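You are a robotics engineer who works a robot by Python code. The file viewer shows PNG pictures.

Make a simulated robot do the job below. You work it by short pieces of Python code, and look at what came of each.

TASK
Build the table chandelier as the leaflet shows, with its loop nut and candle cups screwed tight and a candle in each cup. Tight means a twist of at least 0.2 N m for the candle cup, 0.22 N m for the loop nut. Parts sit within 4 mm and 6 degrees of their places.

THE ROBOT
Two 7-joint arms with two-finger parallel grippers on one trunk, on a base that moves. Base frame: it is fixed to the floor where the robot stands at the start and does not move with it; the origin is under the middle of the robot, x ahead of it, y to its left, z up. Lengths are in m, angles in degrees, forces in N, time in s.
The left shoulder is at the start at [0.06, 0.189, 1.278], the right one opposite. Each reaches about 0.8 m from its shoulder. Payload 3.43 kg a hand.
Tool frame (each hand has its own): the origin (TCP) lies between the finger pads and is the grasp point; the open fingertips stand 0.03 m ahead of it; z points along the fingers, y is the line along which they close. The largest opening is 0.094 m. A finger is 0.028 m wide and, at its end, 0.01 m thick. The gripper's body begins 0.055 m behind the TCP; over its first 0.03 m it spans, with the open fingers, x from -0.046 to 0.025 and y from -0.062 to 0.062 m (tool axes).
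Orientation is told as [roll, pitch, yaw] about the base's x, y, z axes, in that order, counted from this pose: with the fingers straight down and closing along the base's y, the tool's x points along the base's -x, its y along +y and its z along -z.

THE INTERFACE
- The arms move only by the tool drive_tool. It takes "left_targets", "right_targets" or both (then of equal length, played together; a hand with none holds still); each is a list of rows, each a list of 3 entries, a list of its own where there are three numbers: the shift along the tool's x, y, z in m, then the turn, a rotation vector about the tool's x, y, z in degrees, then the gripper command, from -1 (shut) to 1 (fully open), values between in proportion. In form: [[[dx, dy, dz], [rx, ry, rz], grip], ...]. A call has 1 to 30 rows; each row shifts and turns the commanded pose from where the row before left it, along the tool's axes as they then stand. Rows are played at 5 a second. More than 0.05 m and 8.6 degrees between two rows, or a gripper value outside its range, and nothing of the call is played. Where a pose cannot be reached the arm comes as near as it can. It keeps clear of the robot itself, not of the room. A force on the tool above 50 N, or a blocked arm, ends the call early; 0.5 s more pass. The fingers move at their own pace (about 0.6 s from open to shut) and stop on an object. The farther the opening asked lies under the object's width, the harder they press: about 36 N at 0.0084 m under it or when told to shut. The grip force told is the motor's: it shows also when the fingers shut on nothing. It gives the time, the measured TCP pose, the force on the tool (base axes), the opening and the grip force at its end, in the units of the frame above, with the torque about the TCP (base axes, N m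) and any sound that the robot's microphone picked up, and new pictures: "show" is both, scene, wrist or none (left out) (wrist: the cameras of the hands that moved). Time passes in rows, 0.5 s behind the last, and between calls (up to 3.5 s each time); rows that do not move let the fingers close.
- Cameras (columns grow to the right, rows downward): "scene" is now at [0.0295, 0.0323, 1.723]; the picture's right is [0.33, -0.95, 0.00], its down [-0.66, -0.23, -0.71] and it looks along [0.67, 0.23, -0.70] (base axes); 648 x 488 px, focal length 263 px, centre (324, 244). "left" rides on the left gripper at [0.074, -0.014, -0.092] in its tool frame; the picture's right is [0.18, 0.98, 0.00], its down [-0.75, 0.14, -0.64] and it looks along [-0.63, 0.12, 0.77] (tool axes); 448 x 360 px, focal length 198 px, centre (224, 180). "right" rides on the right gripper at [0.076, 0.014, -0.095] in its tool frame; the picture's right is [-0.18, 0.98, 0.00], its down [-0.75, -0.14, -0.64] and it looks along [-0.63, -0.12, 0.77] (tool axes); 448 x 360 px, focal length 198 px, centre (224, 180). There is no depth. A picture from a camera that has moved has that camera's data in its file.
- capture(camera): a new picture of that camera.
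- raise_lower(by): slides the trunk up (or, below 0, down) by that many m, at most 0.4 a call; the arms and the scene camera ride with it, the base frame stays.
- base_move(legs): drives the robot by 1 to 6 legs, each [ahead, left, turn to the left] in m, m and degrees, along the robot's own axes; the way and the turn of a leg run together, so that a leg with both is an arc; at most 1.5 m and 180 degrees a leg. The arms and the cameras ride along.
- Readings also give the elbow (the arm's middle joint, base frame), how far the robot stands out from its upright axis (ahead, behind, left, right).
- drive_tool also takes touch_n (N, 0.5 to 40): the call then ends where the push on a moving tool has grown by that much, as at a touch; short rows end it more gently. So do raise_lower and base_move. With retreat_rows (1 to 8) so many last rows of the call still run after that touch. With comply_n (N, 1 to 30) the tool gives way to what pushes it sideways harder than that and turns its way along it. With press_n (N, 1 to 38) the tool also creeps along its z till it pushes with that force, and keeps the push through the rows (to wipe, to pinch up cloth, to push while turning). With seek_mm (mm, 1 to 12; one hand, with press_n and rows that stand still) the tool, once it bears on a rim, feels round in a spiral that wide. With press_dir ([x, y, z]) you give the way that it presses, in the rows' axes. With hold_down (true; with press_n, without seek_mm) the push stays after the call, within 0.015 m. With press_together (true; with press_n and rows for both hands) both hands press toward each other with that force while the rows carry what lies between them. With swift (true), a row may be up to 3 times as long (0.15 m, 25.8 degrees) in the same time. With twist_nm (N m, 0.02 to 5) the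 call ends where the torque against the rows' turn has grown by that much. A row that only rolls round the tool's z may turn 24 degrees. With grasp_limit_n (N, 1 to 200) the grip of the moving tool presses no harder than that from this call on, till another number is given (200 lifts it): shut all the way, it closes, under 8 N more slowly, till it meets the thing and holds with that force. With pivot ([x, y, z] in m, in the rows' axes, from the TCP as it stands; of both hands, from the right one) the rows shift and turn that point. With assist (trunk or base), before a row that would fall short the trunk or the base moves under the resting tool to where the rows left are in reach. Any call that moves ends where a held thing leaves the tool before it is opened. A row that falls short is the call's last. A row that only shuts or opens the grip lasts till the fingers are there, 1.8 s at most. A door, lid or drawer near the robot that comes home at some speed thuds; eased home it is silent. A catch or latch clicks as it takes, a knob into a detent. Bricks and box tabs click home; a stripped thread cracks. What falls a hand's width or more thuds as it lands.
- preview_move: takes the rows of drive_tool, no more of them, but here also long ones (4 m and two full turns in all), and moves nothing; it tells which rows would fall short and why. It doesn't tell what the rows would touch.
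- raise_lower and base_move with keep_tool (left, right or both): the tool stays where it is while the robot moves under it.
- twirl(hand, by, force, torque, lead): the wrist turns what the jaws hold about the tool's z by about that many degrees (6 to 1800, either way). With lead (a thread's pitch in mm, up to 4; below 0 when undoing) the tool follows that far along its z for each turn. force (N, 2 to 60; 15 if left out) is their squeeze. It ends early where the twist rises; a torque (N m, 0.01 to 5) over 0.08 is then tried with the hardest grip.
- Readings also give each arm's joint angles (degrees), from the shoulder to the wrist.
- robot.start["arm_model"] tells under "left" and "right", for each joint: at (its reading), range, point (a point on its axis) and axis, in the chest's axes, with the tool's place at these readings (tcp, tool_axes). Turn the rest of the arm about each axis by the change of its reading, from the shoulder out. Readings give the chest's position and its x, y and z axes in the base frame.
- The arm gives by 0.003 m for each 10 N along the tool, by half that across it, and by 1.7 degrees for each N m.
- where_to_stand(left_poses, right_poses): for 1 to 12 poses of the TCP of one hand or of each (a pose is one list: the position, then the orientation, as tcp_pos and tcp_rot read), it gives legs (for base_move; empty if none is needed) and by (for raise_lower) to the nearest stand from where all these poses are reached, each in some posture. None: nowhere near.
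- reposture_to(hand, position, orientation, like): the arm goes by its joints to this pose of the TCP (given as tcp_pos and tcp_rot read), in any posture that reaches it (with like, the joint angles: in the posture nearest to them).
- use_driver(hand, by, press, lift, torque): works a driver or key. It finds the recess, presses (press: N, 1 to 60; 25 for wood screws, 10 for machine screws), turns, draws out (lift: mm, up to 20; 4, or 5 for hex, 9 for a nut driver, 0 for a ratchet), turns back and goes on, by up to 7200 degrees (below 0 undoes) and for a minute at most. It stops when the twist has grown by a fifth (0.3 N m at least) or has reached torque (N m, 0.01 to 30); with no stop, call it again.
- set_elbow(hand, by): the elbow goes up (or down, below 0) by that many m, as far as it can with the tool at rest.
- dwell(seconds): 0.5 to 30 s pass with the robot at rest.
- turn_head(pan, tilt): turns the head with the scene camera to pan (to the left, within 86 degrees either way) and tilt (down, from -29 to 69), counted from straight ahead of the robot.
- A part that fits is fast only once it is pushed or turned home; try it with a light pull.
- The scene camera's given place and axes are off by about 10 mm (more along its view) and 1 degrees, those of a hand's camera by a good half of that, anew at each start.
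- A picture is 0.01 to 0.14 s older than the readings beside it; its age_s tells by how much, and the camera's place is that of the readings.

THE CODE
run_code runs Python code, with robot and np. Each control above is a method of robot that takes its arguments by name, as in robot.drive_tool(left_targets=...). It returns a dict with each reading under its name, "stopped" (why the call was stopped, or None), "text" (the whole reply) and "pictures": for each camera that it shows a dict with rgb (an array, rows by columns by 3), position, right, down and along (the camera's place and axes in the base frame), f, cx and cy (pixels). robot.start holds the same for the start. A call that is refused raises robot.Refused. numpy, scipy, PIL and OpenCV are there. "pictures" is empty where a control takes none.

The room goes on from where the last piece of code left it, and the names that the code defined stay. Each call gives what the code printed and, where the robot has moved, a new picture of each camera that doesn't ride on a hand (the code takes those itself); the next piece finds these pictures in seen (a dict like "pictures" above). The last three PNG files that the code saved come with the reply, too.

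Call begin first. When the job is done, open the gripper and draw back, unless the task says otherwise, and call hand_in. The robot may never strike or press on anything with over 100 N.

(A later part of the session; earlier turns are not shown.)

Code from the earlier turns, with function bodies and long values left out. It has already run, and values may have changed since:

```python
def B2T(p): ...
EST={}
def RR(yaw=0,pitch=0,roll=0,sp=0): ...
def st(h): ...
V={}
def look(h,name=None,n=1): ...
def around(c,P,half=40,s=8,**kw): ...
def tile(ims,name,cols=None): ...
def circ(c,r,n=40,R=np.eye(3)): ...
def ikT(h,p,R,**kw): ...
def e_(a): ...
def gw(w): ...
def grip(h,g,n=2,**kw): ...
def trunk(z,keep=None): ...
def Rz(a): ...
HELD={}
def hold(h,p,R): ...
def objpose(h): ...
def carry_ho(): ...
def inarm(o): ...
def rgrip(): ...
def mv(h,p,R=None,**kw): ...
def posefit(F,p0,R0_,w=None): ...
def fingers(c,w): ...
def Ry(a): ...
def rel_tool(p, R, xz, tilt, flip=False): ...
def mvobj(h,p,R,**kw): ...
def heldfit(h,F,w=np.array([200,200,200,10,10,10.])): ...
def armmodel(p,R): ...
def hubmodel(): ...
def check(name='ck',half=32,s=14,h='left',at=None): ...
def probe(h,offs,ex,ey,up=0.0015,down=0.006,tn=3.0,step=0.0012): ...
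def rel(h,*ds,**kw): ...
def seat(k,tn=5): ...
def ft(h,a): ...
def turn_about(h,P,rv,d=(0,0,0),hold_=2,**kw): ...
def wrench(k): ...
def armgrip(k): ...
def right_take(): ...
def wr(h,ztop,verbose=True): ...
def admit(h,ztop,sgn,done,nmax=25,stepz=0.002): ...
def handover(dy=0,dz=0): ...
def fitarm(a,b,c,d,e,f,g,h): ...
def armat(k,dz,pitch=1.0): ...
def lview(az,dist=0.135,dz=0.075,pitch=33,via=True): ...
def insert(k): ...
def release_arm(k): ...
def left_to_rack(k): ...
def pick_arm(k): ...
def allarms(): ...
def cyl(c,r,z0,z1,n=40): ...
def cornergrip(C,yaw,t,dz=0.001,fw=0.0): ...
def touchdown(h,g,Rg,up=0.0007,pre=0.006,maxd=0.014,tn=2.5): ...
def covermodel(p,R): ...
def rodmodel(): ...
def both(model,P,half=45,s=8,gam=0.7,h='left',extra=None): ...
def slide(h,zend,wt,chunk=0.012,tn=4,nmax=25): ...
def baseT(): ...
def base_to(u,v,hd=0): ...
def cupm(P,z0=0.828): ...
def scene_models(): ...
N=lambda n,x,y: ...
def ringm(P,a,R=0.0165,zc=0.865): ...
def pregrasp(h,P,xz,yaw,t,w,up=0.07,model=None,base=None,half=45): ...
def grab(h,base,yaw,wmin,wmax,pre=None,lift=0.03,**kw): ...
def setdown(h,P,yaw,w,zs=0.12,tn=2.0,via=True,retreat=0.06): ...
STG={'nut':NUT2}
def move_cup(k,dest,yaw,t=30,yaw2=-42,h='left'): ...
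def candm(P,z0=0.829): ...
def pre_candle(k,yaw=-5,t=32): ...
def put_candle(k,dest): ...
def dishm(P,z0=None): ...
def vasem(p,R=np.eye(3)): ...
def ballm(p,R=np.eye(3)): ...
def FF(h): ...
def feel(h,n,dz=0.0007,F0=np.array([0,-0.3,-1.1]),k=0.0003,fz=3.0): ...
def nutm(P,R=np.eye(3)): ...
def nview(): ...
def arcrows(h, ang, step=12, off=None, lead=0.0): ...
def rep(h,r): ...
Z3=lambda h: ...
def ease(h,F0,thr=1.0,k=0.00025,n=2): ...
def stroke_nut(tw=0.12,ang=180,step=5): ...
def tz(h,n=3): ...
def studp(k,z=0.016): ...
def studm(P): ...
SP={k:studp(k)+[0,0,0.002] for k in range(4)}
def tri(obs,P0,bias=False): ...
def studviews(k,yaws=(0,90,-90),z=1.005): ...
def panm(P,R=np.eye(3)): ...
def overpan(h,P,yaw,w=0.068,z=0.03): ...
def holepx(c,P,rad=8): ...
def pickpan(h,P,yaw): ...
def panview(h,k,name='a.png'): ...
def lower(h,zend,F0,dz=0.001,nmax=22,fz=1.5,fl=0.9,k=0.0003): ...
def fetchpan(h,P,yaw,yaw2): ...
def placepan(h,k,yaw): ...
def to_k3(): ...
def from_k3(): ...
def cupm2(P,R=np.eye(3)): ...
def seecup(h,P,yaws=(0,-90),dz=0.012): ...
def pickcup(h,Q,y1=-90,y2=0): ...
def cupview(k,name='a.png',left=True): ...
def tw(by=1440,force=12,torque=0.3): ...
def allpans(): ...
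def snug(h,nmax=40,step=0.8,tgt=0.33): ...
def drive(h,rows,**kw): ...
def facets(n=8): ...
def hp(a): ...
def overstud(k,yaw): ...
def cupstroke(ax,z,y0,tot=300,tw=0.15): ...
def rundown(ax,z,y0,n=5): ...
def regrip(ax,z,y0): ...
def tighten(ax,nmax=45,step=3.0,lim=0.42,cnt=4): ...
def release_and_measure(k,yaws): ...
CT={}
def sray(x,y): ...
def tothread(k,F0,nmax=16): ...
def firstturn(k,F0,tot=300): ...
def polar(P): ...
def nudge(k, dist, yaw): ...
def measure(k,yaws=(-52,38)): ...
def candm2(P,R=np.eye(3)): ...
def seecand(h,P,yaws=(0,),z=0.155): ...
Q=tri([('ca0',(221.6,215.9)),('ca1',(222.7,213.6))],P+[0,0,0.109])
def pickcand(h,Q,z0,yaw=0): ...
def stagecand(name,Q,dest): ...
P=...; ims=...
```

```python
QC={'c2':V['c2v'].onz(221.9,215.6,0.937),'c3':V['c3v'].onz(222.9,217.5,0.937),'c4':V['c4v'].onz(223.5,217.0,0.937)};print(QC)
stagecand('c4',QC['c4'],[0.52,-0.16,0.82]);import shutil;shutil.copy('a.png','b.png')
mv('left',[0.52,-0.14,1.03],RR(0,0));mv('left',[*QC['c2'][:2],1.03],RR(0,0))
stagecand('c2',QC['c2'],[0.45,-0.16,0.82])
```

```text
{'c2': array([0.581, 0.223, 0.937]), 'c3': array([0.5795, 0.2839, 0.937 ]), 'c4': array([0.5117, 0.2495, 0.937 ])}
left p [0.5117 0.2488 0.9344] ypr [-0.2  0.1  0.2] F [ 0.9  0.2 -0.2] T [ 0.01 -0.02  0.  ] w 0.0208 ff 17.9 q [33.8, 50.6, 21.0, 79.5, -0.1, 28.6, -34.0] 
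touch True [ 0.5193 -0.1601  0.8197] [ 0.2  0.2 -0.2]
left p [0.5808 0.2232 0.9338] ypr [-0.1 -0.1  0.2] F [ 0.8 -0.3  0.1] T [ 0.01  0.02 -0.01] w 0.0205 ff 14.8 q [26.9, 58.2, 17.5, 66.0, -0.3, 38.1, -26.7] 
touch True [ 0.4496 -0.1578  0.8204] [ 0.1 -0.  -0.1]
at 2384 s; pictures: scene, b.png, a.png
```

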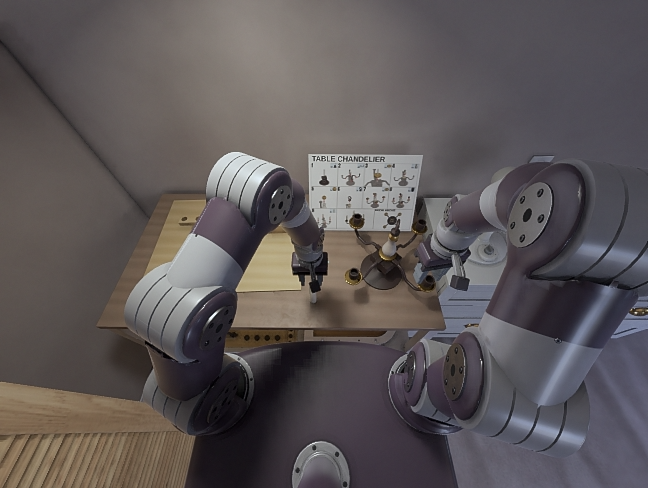

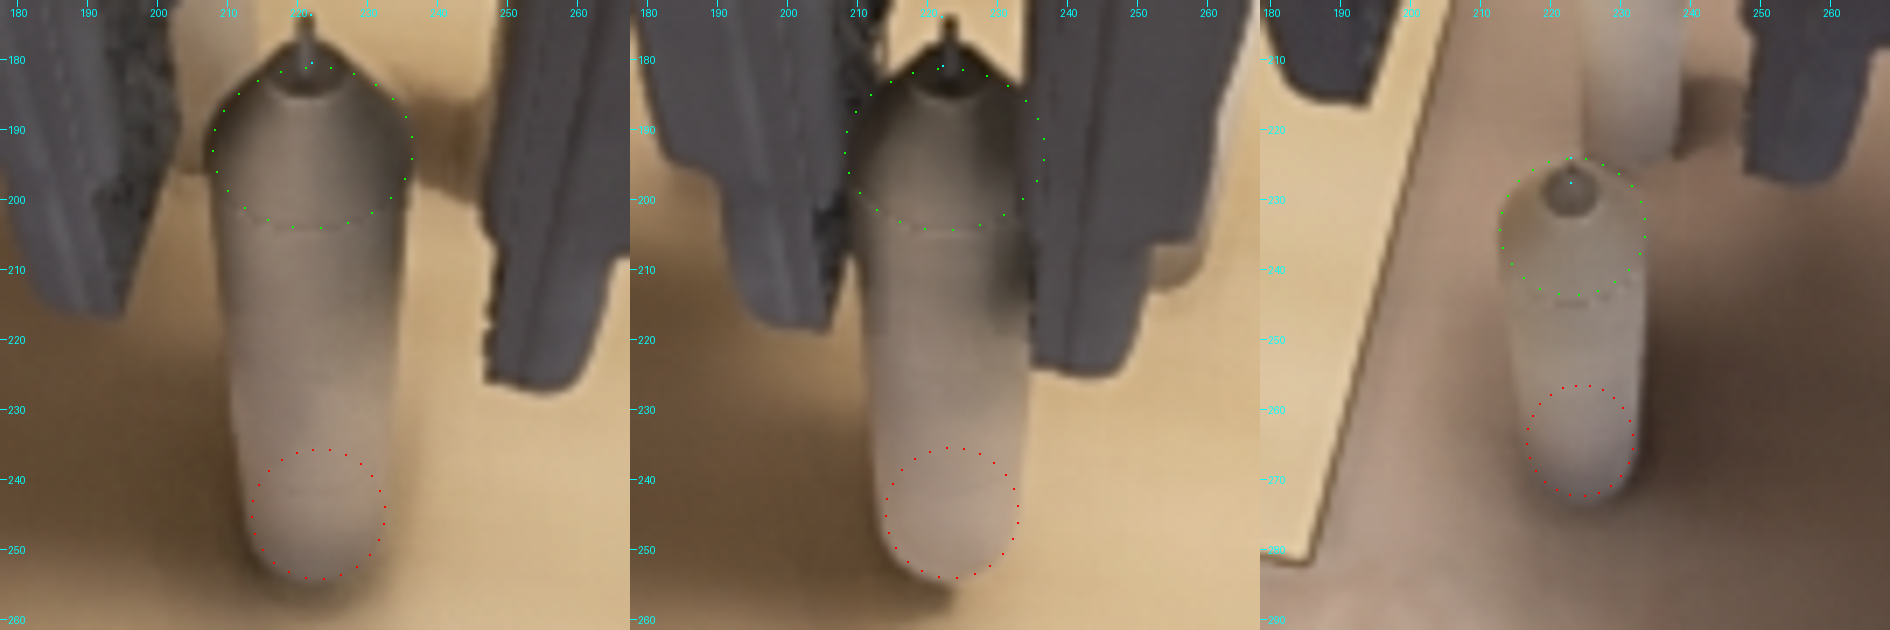

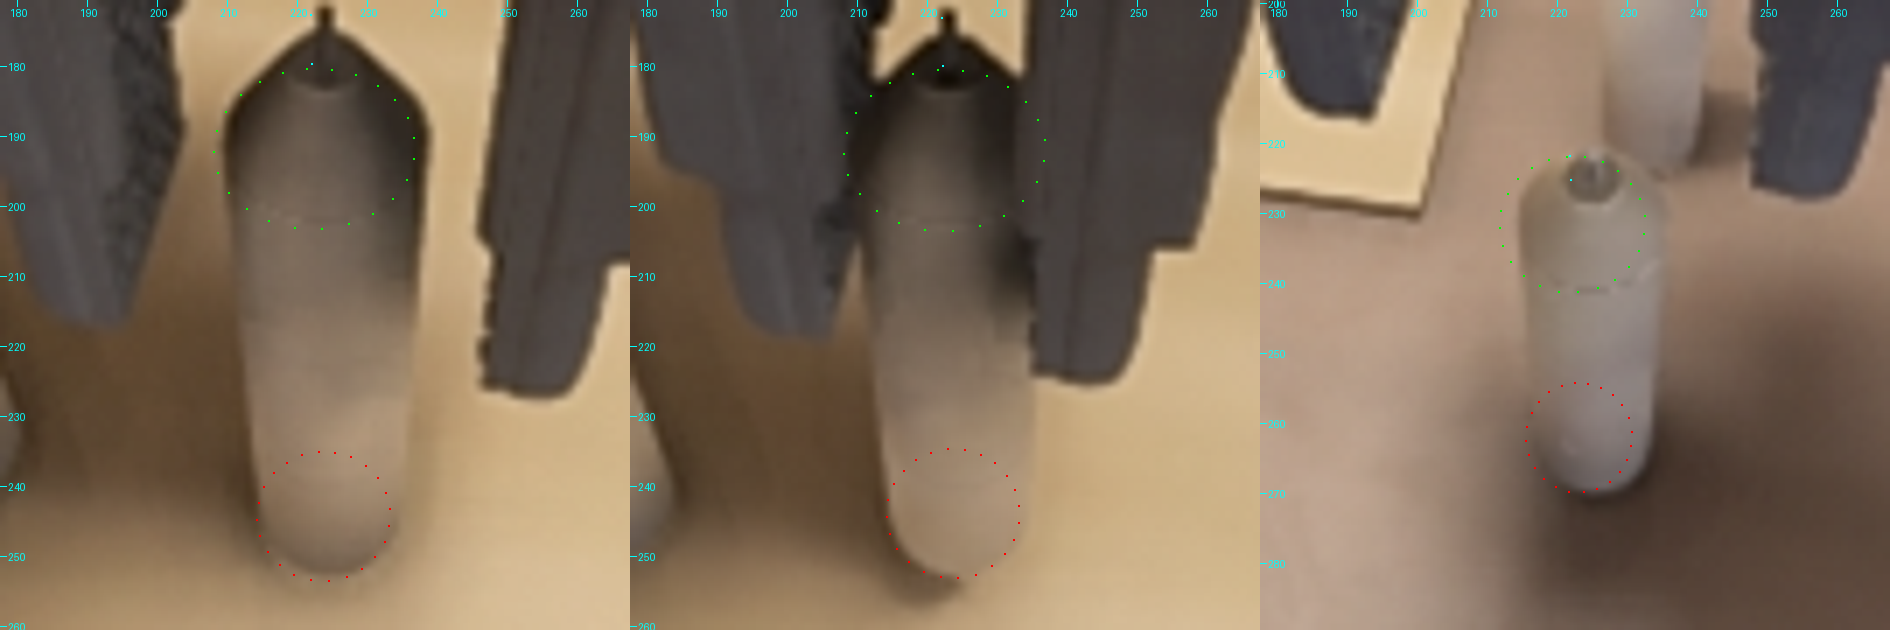

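```python
mv('left',[0.46,-0.13,1.03],RR(0,0));mv('left',[*QC['c3'][:2],1.02],RR(0,0))
stagecand('c3',QC['c3'],[0.535,-0.07,0.828])
mv('left',[0.53,-0.05,1.04],RR(0,0));mv('left',[0.45,0.20,1.00],RR(-30,15),grip=1)
trunk(1.40);st('left');st('right');print(STG)
```

```text
left p [0.5791 0.2839 0.9339] ypr [ 0.1 -0.3 -0.4] F [1.1 0.3 0.7] T [-0.    0.01 -0.03] w 0.0209 ff 17.1 q [33.0, 64.6, 14.7, 55.2, 0.3, 45.8, -33.3] 
SHORT left [-0.0002 -0.0017 -0.0127]
touch True [ 0.5346 -0.0702  0.8277] [-0.  -0.1  0.2]
left p [0.45   0.2002 1.1587] ypr [-30.2  14.9   0.3] F [ 0.2 -0.8 -0.2] T [ 0.02  0.02 -0.01] w 0.0935 ff 0.0 q [40.8, 17.3, 46.3, 92.6, 38.0, 22.9, -106.1] 
right p [ 0.3914 -0.4492  1.2905] ypr [ 9.9 -0.2 -0.3] F [ 0.4 -0.   0.1] T [-0.04 -0.02  0.  ] w 0.0376 ff 0.2 q [15.8, -11.9, 35.8, 117.6, -0.5, 38.5, -25.3] 
{'nut': array([ 0.6003, -0.1754,  0.8199]), 'cup4': array([ 0.5346, -0.1751,  0.8204]), 'cup2': array([ 0.471 , -0.1755,  0.8204]), 'cup3': array([ 0.4142, -0.125 ,  0.8198]), 'dC': array([ 0.4208, -0.0386,  0.8198]), 'c1': array([ 0.5888, -0.1582,  0.8203]), 'c2': array([ 0.4496, -0.1578,  0.8204]), 'c3': array([ 0.5346, -0.0702,  0.8277]), 'c4': array([ 0.5193, -0.1601,  0.8197]), 'dD': array([0.4247, 0.052 , 0.8199]), 'dA': array([ 0.4191, -0.0399,  0.8194]), 'dB': array([0.424 , 0.0478, 0.8198]), 'cup1': array([ 0.6006, -0.1744,  0.82  ])}
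at 2416 s; pictures: scene, a.png
```

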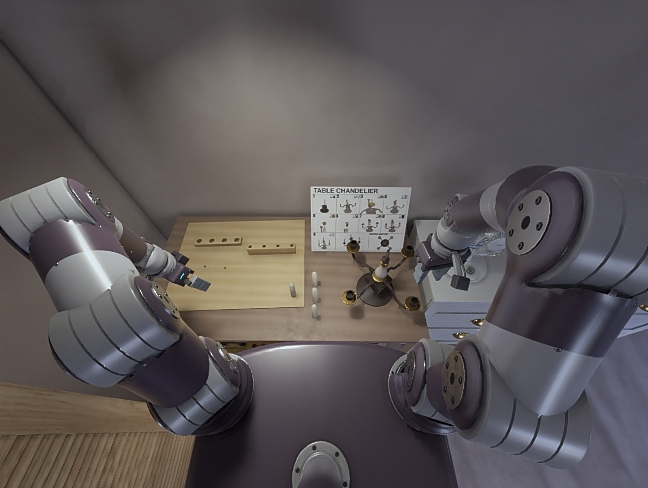

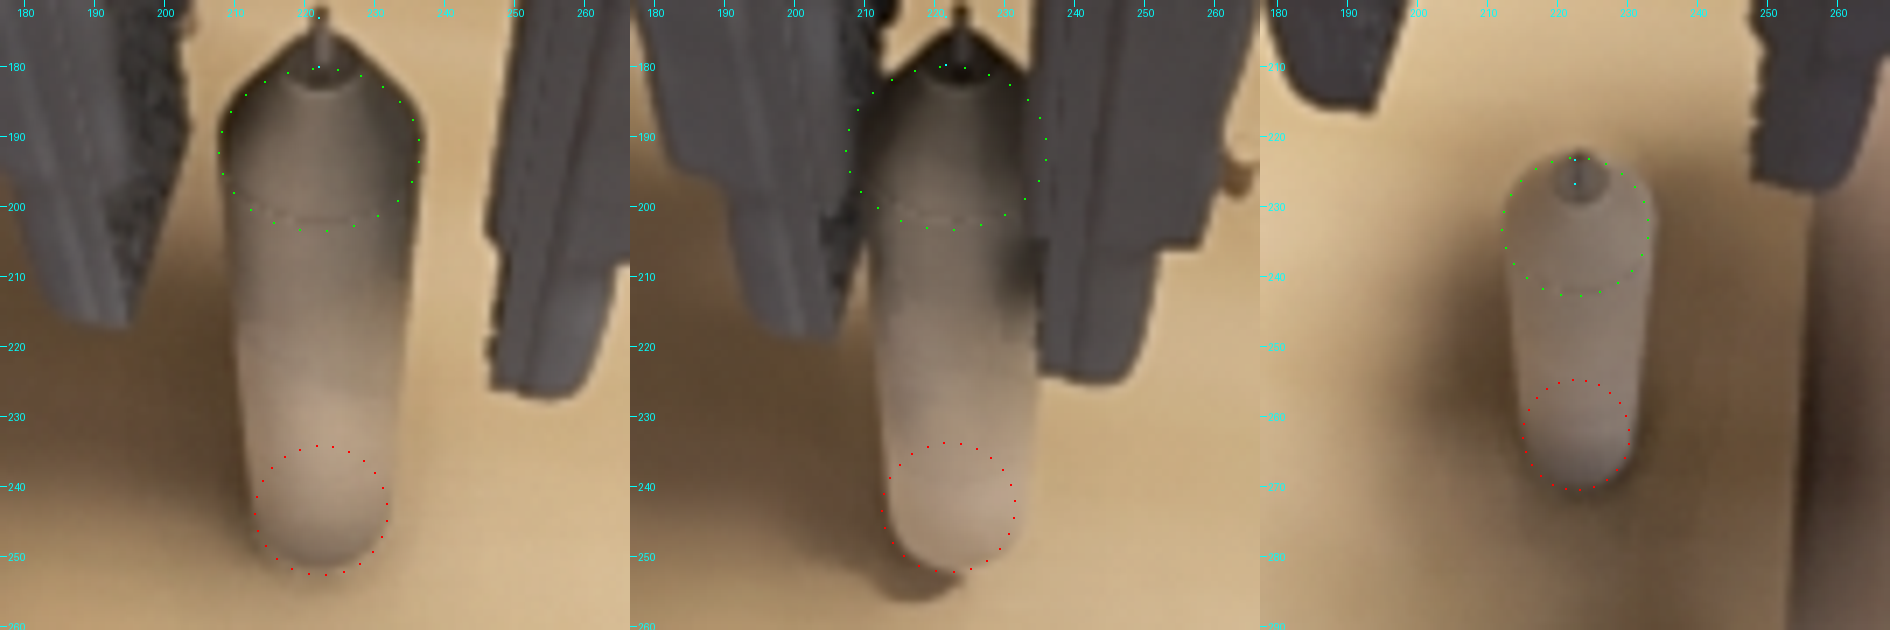

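```python
for n in('c1','c2','c3','c4'):print(n,ikT('right',STG[n]+[0,0,0.106],RR(0,0)))
mv('right',[0.41,-0.30,1.20],RR(0,0));mv('right',[0.445,-0.17,1.08],RR(-45,0))
P=STG['c2'].copy();P[2]=0.82
tile(seecand('right',P,(-90,0)),'a.png');st('right')
```

```text
c1 (array([-26.,  93.,   8.,  41.,  -0.,  38.,  26.]), 0.0)
c2 (array([-36.,  68.,  35.,  66.,  -0.,  11.,  36.]), 0.0)
c3 (array([-38.,  92.,   9.,  42.,  -0.,  37.,  38.]), 0.0)
c4 (array([-30.,  78.,  24.,  57.,  -0.,  22.,  30.]), 0.0)
right p [ 0.4497 -0.1579  0.9751] ypr [-0.1  0.3 -0.2] F [0.4 0.3 0. ] T [ 0.02 -0.02 -0.01] w 0.0404 ff 0.1 q [-35.5, 56.0, 40.5, 71.0, -1.2, 12.3, 36.9]
at 2425 s; pictures: scene, a.png
```

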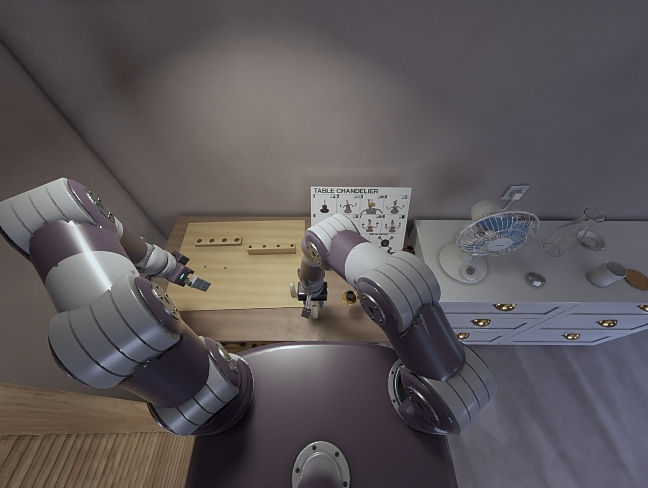

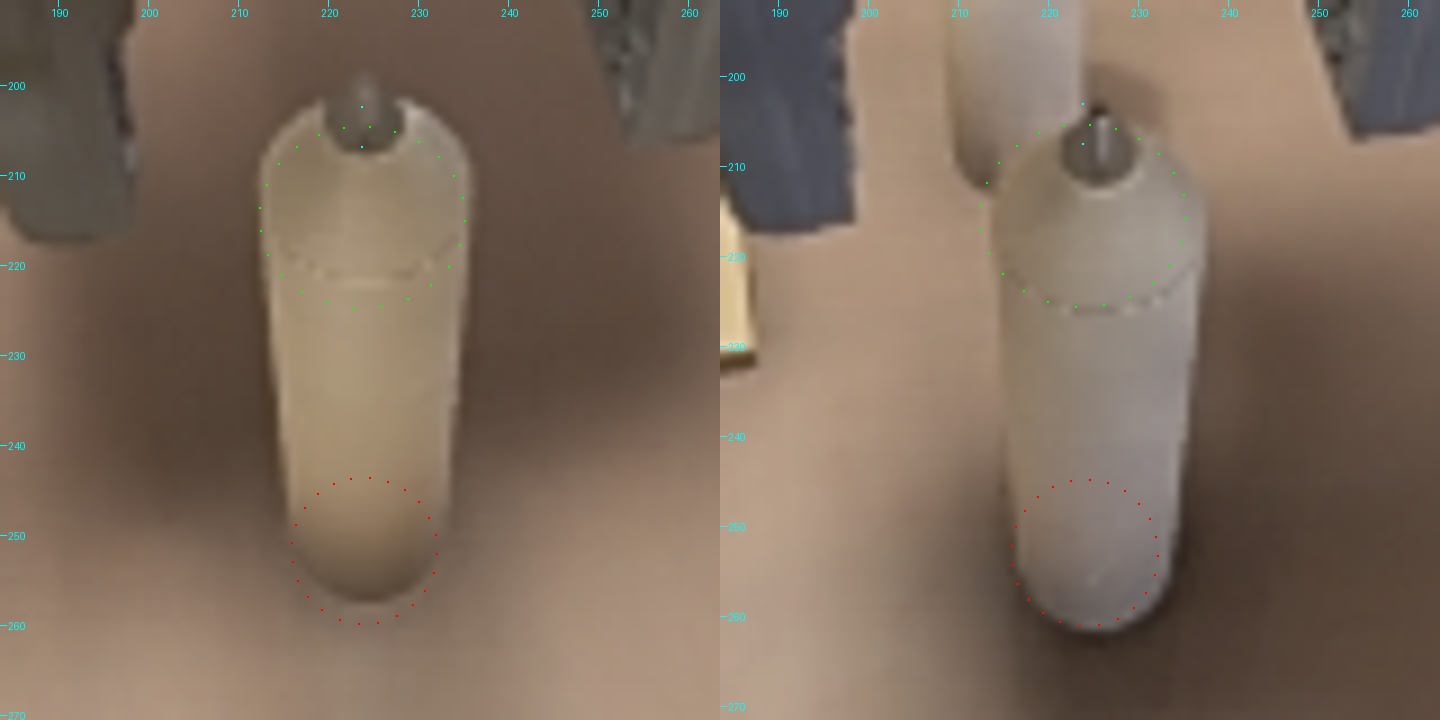

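```python
Q=tri([('ca0',(223.9,203.7)),('ca1',(225.6,208.4))],P+[0,0,0.109])
ims=pickcand('right',Q,0.82);print(HELD['right'])
h='right';HELD[h]=(np.array([0,0.0001,HELD[h][0][2]]),np.diag([-1.,1,-1]))
p,R=objpose(h);mvobj(h,[p[0],p[1],1.03],Rz(0),step=0.025)
mvobj(h,[0.40,-0.33,1.035],Rz(0));mvobj(h,[0.43,-0.47,1.05],Rz(0));mvobj(h,[0.55,-0.56,1.05],Rz(0));mvobj(h,[0.645,-0.545,1.02],Rz(0));st(h)
def candview(k,half=30,s=12):
    h='right';P=CT[k];p,R=objpose(h);print('obj-CT',((p-P)*1000).round(1),'F',FF(h))
    c=look(h,'cv',4);return around(c,P+[0,0,0.0],half,s,gam=0.7,curves=[circ(P,0.0145,32),circ(p,0.0104,24,R)])
mvobj(h,CT[3]+[0,0,0.015],Rz(0),step=0.015,hold=1);mvobj(h,CT[3]+[0,0,0.005],Rz(0),step=0.004,hold=3,touch_n=2)
ims.append(candview(3).resize((630,630)));tile(ims,'a.png')
```

```text
tri [ 0.4486 -0.1596  0.9297] res [ 0.6  0.7  0.6 -0.7]
right p [ 0.448  -0.16    0.9262] ypr [0.1 0.2 0.2] F [-0.  -0.4  0.4] T [-0.    0.01  0.02] w 0.0208 ff 17.2 q [-35.2, 66.0, 38.9, 64.1, 0.5, 10.7, 34.6] 
(array([ 0.0004, -0.0004,  0.1062]), array([[-1.    , -0.0017, -0.0035],
       [-0.0018,  1.    ,  0.0035],
       [ 0.0035,  0.0035, -1.    ]]))
right p [ 0.6476 -0.5432  1.127 ] ypr [-0.2  0.1  0. ] F [-0.1  0.6 -0.5] T [-0.    0.01  0.02] w 0.0208 ff 17.4 q [18.1, 60.4, 16.9, 52.7, 0.1, 49.7, -18.0] 
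obj-CT [-0.2  0.2  5.1] F [ 0.2  0.1 -0.3]
at 2443 s; pictures: scene, a.png
```

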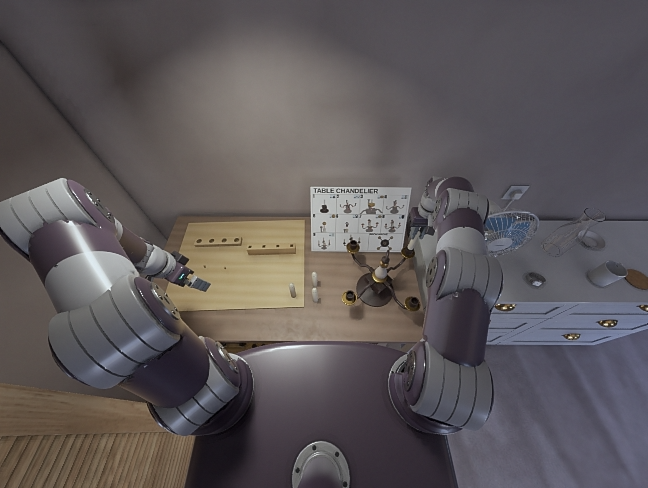

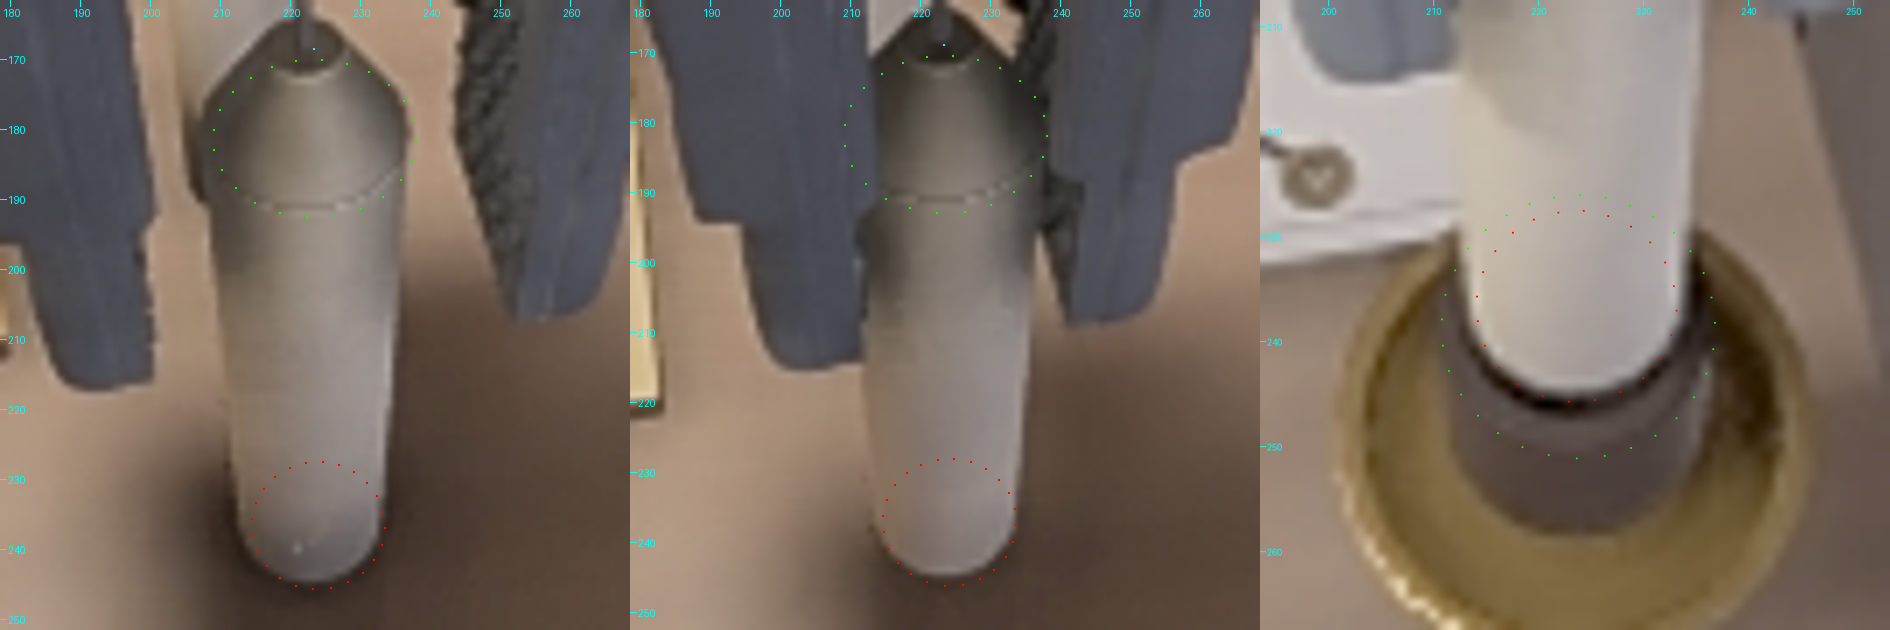

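```python
def insert(k,F0,nmax=30,zstop=-0.012):
    h='right';P=CT[k];hard=0
    for i in range(nmax):
        F=FF(h)-F0;z=objpose(h)[0][2]-P[2]
        dz=0.001 if z>-0.004 or z<-0.013 else 0.002
        d=np.r_[np.clip(F[:2]*0.0005,-0.0005,0.0005),-dz if F[2]<1.3 else 0]
        if np.linalg.norm(F[:2])<0.65:d[:2]=0
        if F[2]>=1.3:
            hard+=1
            if z<zstop and np.linalg.norm(F[:2])<1.5:return True
            if hard>2:return False
        r=rel(h,d,[0,0,0],[0,0,0],[0,0,0]);print((d*1000).round(1),(FF(h)-F0).round(1),((objpose(h)[0]-P)*1000).round(1),B2T(r[h+'_ft_torque']).round(2))
    return False
rel(h,[0.0004,0,-0.002],[0,0,0],[0,0,0],[0,0,0]);F0=np.array([0.1,0.05,-0.35]);print(FF(h))
ok=insert(3,F0,nmax=8);candview(3).save('a.png')
```

```text
[ 0.2  0.1 -0.2]
[ 0.  0. -1.] [0.1 0.2 0.2] [-0.5  0.5  2. ] [-0.03  0.02  0.01]
[ 0.  0. -1.] [ 0.  -0.2  0. ] [-0.3  0.3  0.8] [ 0.04 -0.01  0.02]
[ 0.  0. -1.] [ 0.  -0.4  0.4] [-0.6  0.4 -0.3] [ 0.01  0.   -0.03]
[ 0.  0. -1.] [ 0.2 -0.4  0.4] [-0.7  0.3 -1.1] [ 0.   -0.01  0.  ]
[ 0.  0. -1.] [ 0.  -0.2  0.1] [-0.9  0.4 -2. ] [ 0.   -0.01  0.03]
[ 0.  0. -1.] [ 0.1 -0.4 -0.1] [-0.8  0.6 -3. ] [-0.04 -0.03  0.  ]
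[ 0.  0. -1.] [ 0.  -0.4  0.1] [-0.9  0.6 -3.9] [ 0.02 -0.    0.01]
[ 0.  0. -1.] [-0.2 -0.4  0.2] [-0.9  0.7 -4.6] [ 0.03 -0.01 -0.07]
obj-CT [-0.9  0.7 -4.6] F [-0.1 -0.3 -0.1]
at 2451 s; pictures: scene, a.png
```

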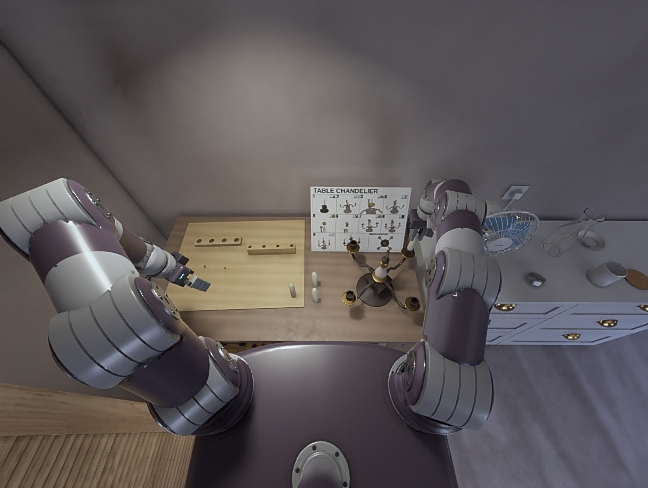

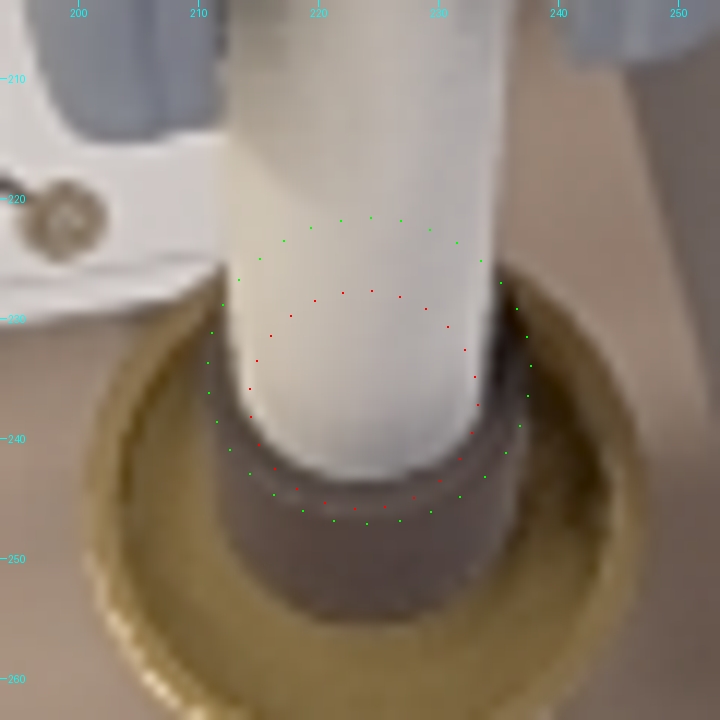

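```python
rel(h,[0.0002,-0.0003,-0.001],[0,0,0],[0,0,0],[0,0,0])
ok=insert(3,F0,nmax=22);print(ok);candview(3).save('a.png')
```

```text
[ 0.  0. -2.] [-0.3 -0.  -0.2] [-0.6  0.2 -7.8] [ 0.01 -0.01  0.  ]
[ 0.  0. -2.] [-0.4 -0.2  0. ] [-0.6  0.2 -9.9] [ 0.01 -0.02  0.  ]
[ 0.  0. -2.] [-0.2 -0.  -0.2] [ -0.6   0.2 -11.9] [ 0.02 -0.01  0.  ]
[ 0.  0. -2.] [-0.1  0.4 -0.1] [ -0.7   0.4 -13.9] [-0.    0.01  0.03]
[ 0.  0. -1.] [ 0.4 -0.4  0.2] [ -0.7   0.5 -15. ] [0.01 0.01 0.  ]
[ 0.  0. -1.] [ 0.   0.2 -0.1] [ -0.8   0.3 -16. ] [-0.01 -0.01  0.03]
[ 0.  0. -1.] [-0.3 -0.2  0.1] [ -0.9   0.  -17.2] [ 0.01  0.02 -0.01]
[ 0.  0. -1.] [-0.3 -0.2 -0.1] [ -0.9  -0.2 -18.1] [-0.01 -0.03  0.01]
[ 0.  0. -1.] [-0.4 -0.   0. ] [ -0.8  -0.1 -18.9] [ 0.    0.   -0.01]
[ 0.  0. -1.] [-0.3  0.5  0. ] [ -0.7  -0.1 -19.8] [ 0.06  0.   -0.04]
[ 0.  0. -1.] [ 0.1 -0.   0.1] [ -0.7  -0.2 -20.9] [0.06 0.01 0.04]
[ 0.  0. -1.] [0.2 0.  2.4] [ -0.7  -0.2 -21.8] [-0.01  0.06  0.02]
True
obj-CT [ -0.7  -0.2 -21.8] F [0.3 0.1 2.1]
at 2463 s; pictures: scene, a.png
```

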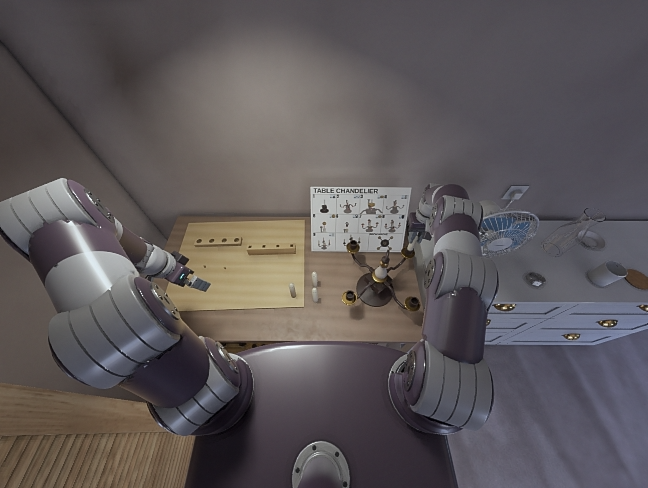

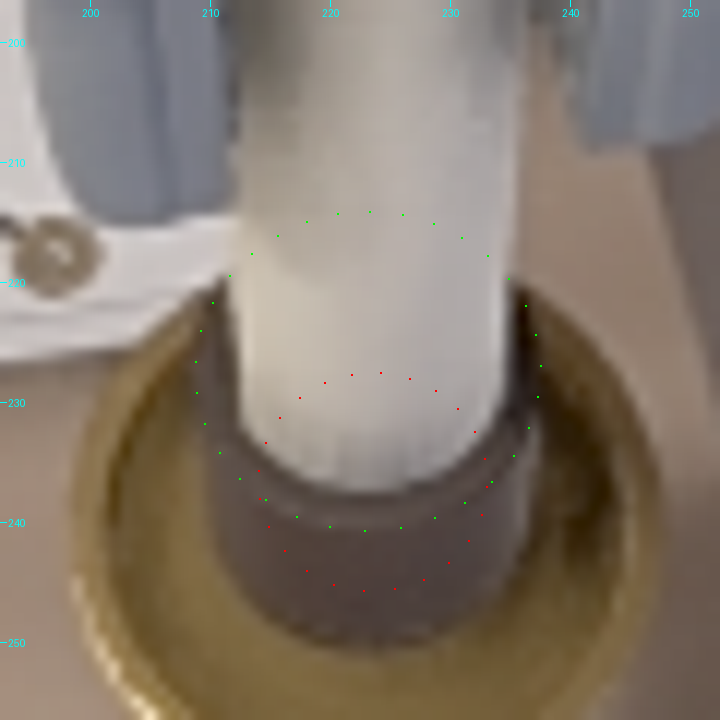

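```python
def letgo(k):
    h='right';P=CT[k]
    r=rel(h,[0,0,-0.0008],[0,0,0],[0,0,0],[0,0,0]);print('push',FF(h)-F0,((objpose(h)[0]-P)*1000).round(1))
    r=rel(h,[0,0,0.0012],[0,0,0],[0,0,0]);foot=objpose(h)[0].copy()
    grip(h,gw(0.025),2);grip(h,gw(0.04),2)
    r=rel(h,*[[0,0,0.009]]*6,[0,0,0],touch_n=3);st(h)
    c=look(h,'cv',3);B=np.array([P[0],P[1],P[2]-0.0215])
    return around(c,B+[0,0,0.06],45,8,gam=0.8,curves=candm2(B)+[circ(P,0.0145,32)])
letgo(3).save('b.png')
mv(h,[0.60,-0.55,1.17],RR(0,0));mv(h,[0.43,-0.45,1.18],RR(0,0));mv(h,[0.44,-0.25,1.15],RR(0,0));mv(h,[0.57,-0.165,1.08],RR(-45,0))
P=STG['c1'].copy();P[2]=0.82
tile(seecand('right',P,(-90,0)),'a.png');st('right')
```

```text
push [-0.3   0.05  2.55] [ -0.6  -0.4 -22.3]
right p [ 0.6613 -0.5348  1.126 ] ypr [-0.3 -0.2  0. ] F [-0.4  0.   1.2] T [-0.02 -0.04  0.03] w 0.0397 ff 0.0 q [16.7, 64.7, 13.9, 48.1, 0.0, 53.4, -16.4] 
SHORT right [0.0015 0.0038 0.0023]
SHORT right [-0.0029 -0.0035 -0.    ]
right p [ 0.589  -0.1582  0.9748] ypr [ 0.  -0.1  0.2] F [ 0.3  0.  -0.3] T [-0.02  0.02 -0.03] w 0.0397 ff 0.1 q [-25.9, 78.3, 19.8, 44.8, 0.4, 37.0, 25.6]
at 2481 s; pictures: scene, b.png, a.png
```

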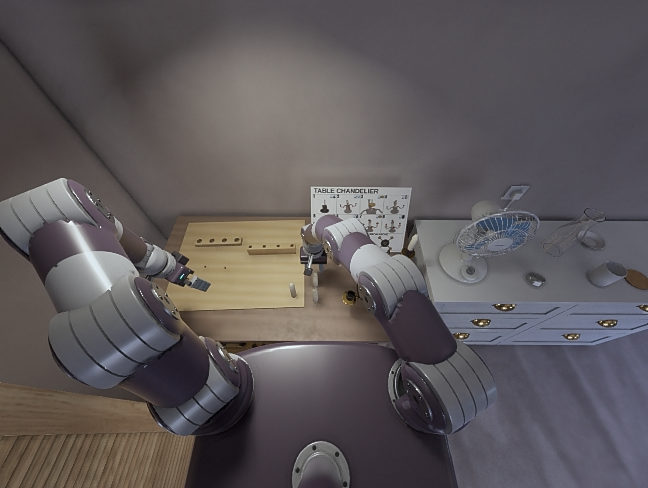

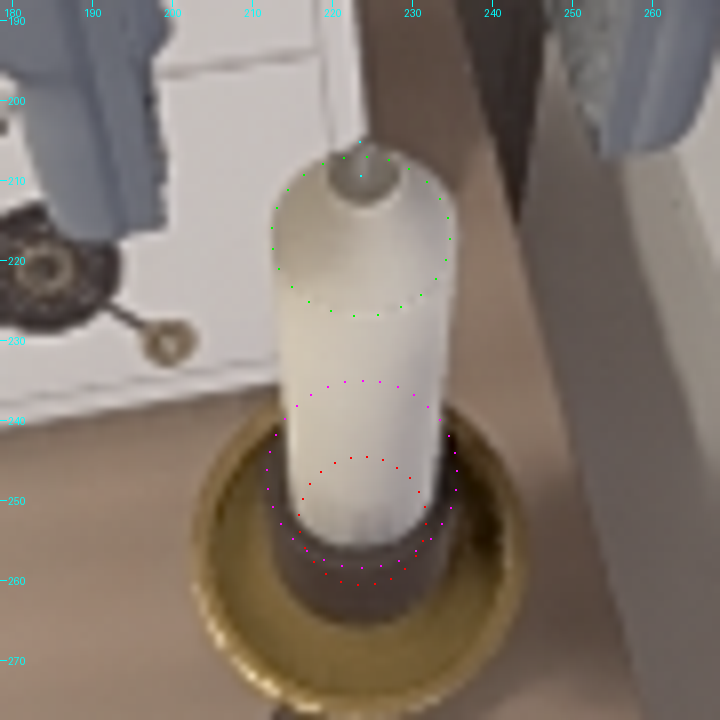

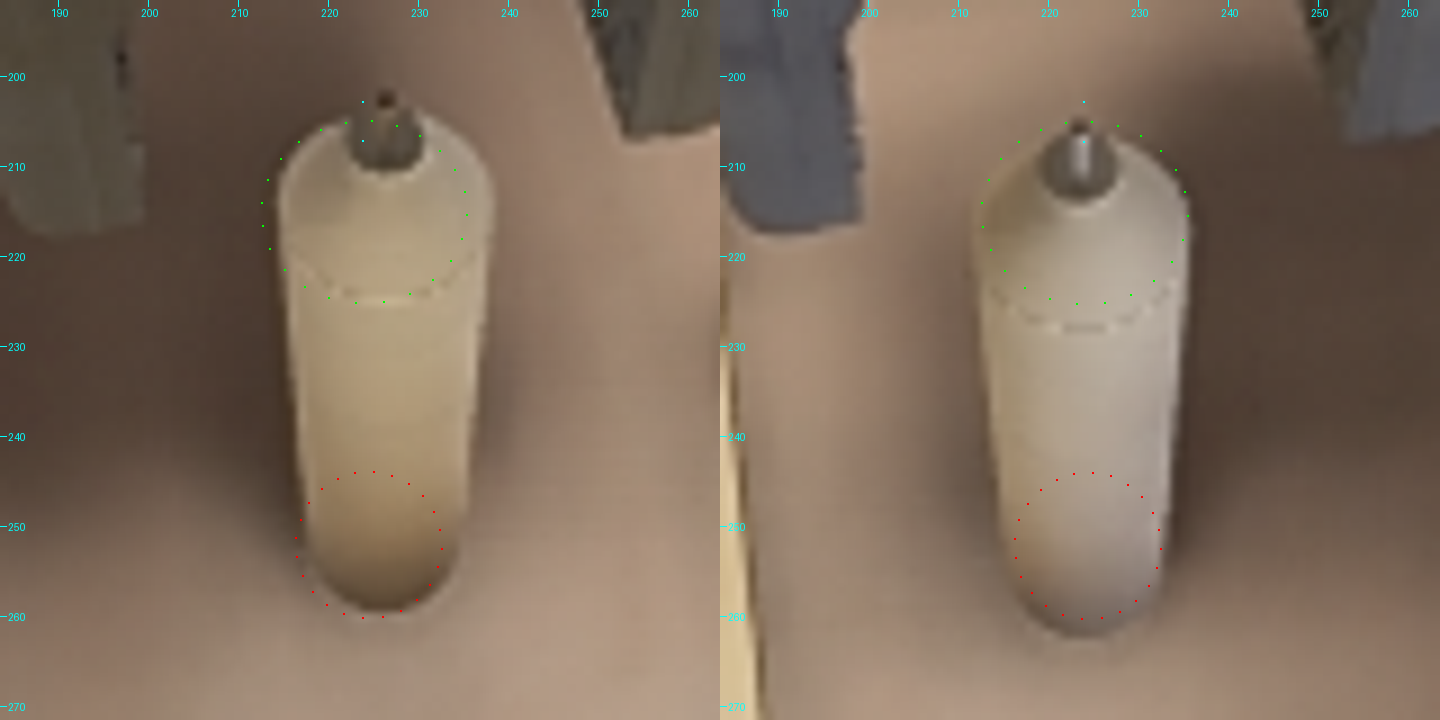

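```python
for n,y,yaw in(('cu0',207.3,-52),('cu1',207.5,38)):
    c=V[n];d=c.ray(224,y);e=e_(yaw);P1=CT[1]
    for rr in(0.011,0.0115):
        t=(rr-(c.o-P1)@e)/(d@e);print(n,rr,'floor below rim %.1f'%((P1[2]-(c.o+t*d)[2])*1000))
```

```text
cu0 0.011 floor below rim 18.9
cu0 0.0115 floor below rim 19.8
cu1 0.011 floor below rim 20.6
cu1 0.0115 floor below rim 21.4
at 2481 s; pictures: none, as the robot has not moved
```

```python
Q=tri([('ca0',(226.4,206.8)),('ca1',(223.5,210.0))],P+[0,0,0.109])
def takecand(Q,z0):
    h='right';ims=pickcand(h,Q,z0);print(HELD[h][0])
    HELD[h]=(np.array([-0.0003,0.0002,HELD[h][0][2]]),np.diag([-1.,1,-1]))
    p,R=objpose(h);mvobj(h,[p[0],p[1],1.02],Rz(0),step=0.025);return ims[1:]
def overcup(k):
    h='right'
    mvobj(h,CT[k]+[0,0,0.015],Rz(0),step=0.015,hold=1);mvobj(h,CT[k]+[0,0,0.005],Rz(0),step=0.004,hold=3,touch_n=2)
    d=CT[k]-objpose(h)[0];d[2]=-0.002;rel(h,d,[0,0,0],[0,0,0],[0,0,0]);st(h)
    return [candview(k).resize((630,630))]
ims=takecand(Q,0.82)
mvobj(h,[0.67,-0.29,1.02],Rz(0));ims+=overcup(0);tile(ims,'a.png')
```

```text
tri [ 0.5864 -0.1576  0.9292] res [ 0.3  0.4  0.3 -0.4]
right p [ 0.5866 -0.1578  0.9263] ypr [0.  0.2 0.1] F [0.6 0.  0.3] T [0.01 0.01 0.  ] w 0.0208 ff 17.4 q [-26.2, 89.9, 15.7, 36.6, 0.0, 37.4, 26.2] 
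[ 0.0004 -0.0002  0.1063]
right p [ 0.6874 -0.3147  1.0966] ypr [ 0.1  0.1 -0.1] F [ 0.5 -1.1 -0.8] T [ 0.01  0.01 -0.02] w 0.0207 ff 17.4 q [-6.6, 70.7, 12.9, 43.2, -0.1, 53.1, 6.6] 
obj-CT [-0.6  0.6  3.4] F [-0.2  0.4 -0.3]
at 2497 s; pictures: scene, a.png
```

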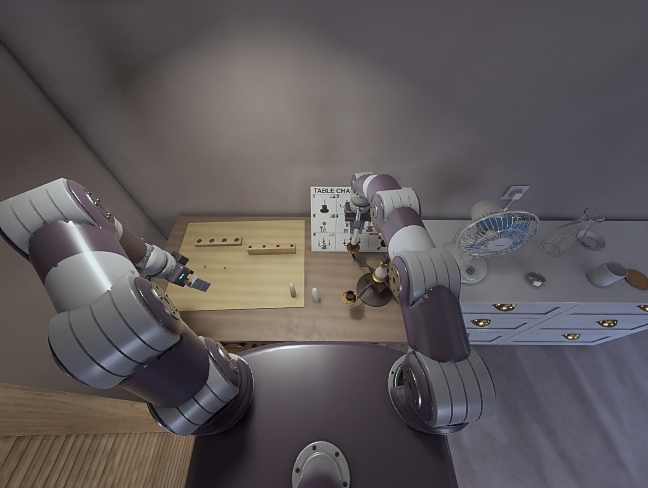

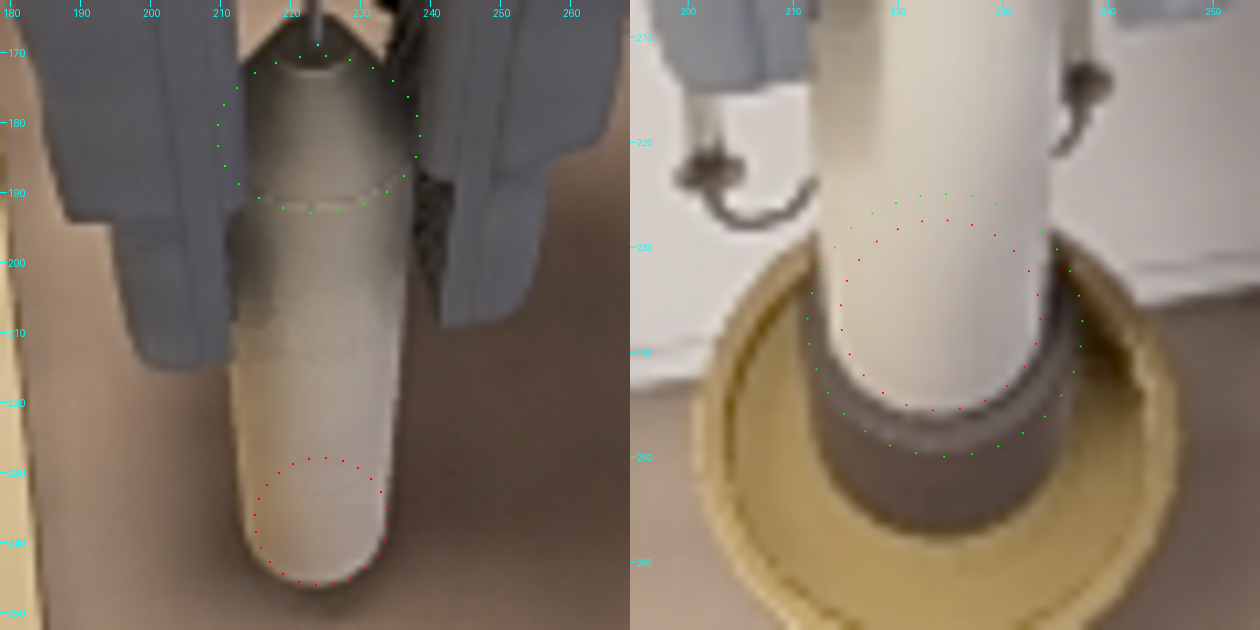

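```python
rel(h,[0.0007,-0.0003,-0.001],[0,0,0],[0,0,0],[0,0,0]);print(FF(h))
ok=insert(0,F0,nmax=28,zstop=-0.019);print(ok);ims=[candview(0)]
if ok:ims.append(letgo(0))
tile(ims,'b.png')
if ok:
    mv(h,[0.66,-0.28,1.15],RR(0,0));mv(h,[0.53,-0.17,1.10],RR(-45,0))
    P=STG['c4'].copy();P[2]=0.82
    tile(seecand('right',P,(-90,0)),'a.png');st('right')
```

```text
[ 0.3 -0.2 -0.2]
[ 0.  0. -1.] [-0.2  0.2 -0.2] [ 0.1 -0.3  1.3] [ 0.02 -0.02  0.  ]
[ 0.  0. -1.] [0.2 0.4 0.2] [ 0.3 -0.3  0.2] [ 0.04 -0.08 -0.02]
[ 0.  0. -1.] [0.9 0.2 1. ] [ 0.5 -0.5 -0.7] [ 0.05 -0.07  0.  ]
[ 0.5  0.1 -1. ] [1.4 1.6 2.6] [ 0.7  0.2 -1.4] [ 0.13 -0.17  0.03]
[0.5 0.5 0. ] [1.6 1.  2. ] [ 0.7  0.1 -1.6] [ 0.08 -0.18  0.03]
[0.5 0.5 0. ] [ 0.5  0.4 -0.2] [ 0.7  0.3 -1.8] [ 0.01 -0.05 -0.01]
[ 0.2  0.2 -1. ] [ 0.5 -0.4 -0.2] [ 0.7  0.6 -2.9] [-0.03 -0.    0.  ]
[ 0.  0. -1.] [-0.4  0.2  0.2] [ 0.5  0.4 -3.8] [ 0.02 -0.03  0.  ]
[ 0.  0. -1.] [ 0.4 -0.2 -0.4] [ 0.6  0.3 -4.7] [-0.03 -0.02  0.03]
[ 0.  0. -2.] [-0.1  0.  -0.1] [ 0.4  0.3 -6.5] [ 0.06 -0.01  0.02]
[ 0.  0. -2.] [-0.3 -0.2 -0.2] [ 0.5  0.4 -8.5] [-0.01  0.04  0.  ]
[ 0.  0. -2.] [-0.5 -0.  -0.2] [  1.2   0.2 -10.7] [-0.01  0.03 -0.01]
[ 0.  0. -2.] [-0.6 -0.2  0.4] [  1.2   0.2 -12.5] [-0.01  0.05  0.  ]
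[ 0.  0. -2.] [-1.  -0.6  0.1] [  1.3   0.  -14.3] [-0.06  0.04  0.01]
[-0.5 -0.3 -1. ] [-0.4 -0.4  0. ] [  1.   -0.1 -15.4] [-0.    0.01  0.  ]
[ 0.  0. -1.] [-0.6 -0.   0.2] [  0.9  -0.1 -16.5] [-0.02  0.02 -0.02]
[ 0.  0. -1.] [ 0. -0.  0.] [  1.1  -0.1 -17.4] [-0.04  0.   -0.01]
[ 0.  0. -1.] [-0.3 -0.   0. ] [  0.8  -0.2 -18.6] [ 0.   -0.01  0.  ]
[ 0.  0. -1.] [-0.2 -0.   0.1] [  0.8  -0.2 -19.7] [ 0.01 -0.06  0.  ]
[ 0.  0. -1.] [0.1 0.2 0.2] [  0.8  -0.2 -20.7] [ 0.02  0.02 -0.02]
[ 0.  0. -1.] [ 0.2 -0.   1. ] [  0.8   0.1 -21.7] [-0.   -0.07 -0.03]
[ 0.  0. -1.] [0.  0.5 2.6] [  0.4  -0.  -22.6] [-0.01  0.03  0.05]
True
obj-CT [  0.4  -0.  -22.6] F [0.1 0.6 2.2]
push [-1.   -0.05  4.05] [  0.2  -0.  -23.1]
right p [ 0.69   -0.3154  1.1251] ypr [ 0.1 -0.2  0. ] F [ 0.2 -0.8  0.2] T [-0.02  0.01  0.03] w 0.0399 ff 0.0 q [-6.4, 67.5, 12.3, 44.7, 0.2, 55.6, 6.3] 
right p [ 0.519  -0.1605  0.9746] ypr [-0.1 -0.1  0. ] F [-0.3 -0.4 -0.4] T [ 0.01 -0.01  0.  ] w 0.0399 ff 0.0 q [-29.7, 67.5, 28.7, 61.4, 0.6, 22.3, 29.2]
at 2532 s; pictures: scene, b.png, a.png
```

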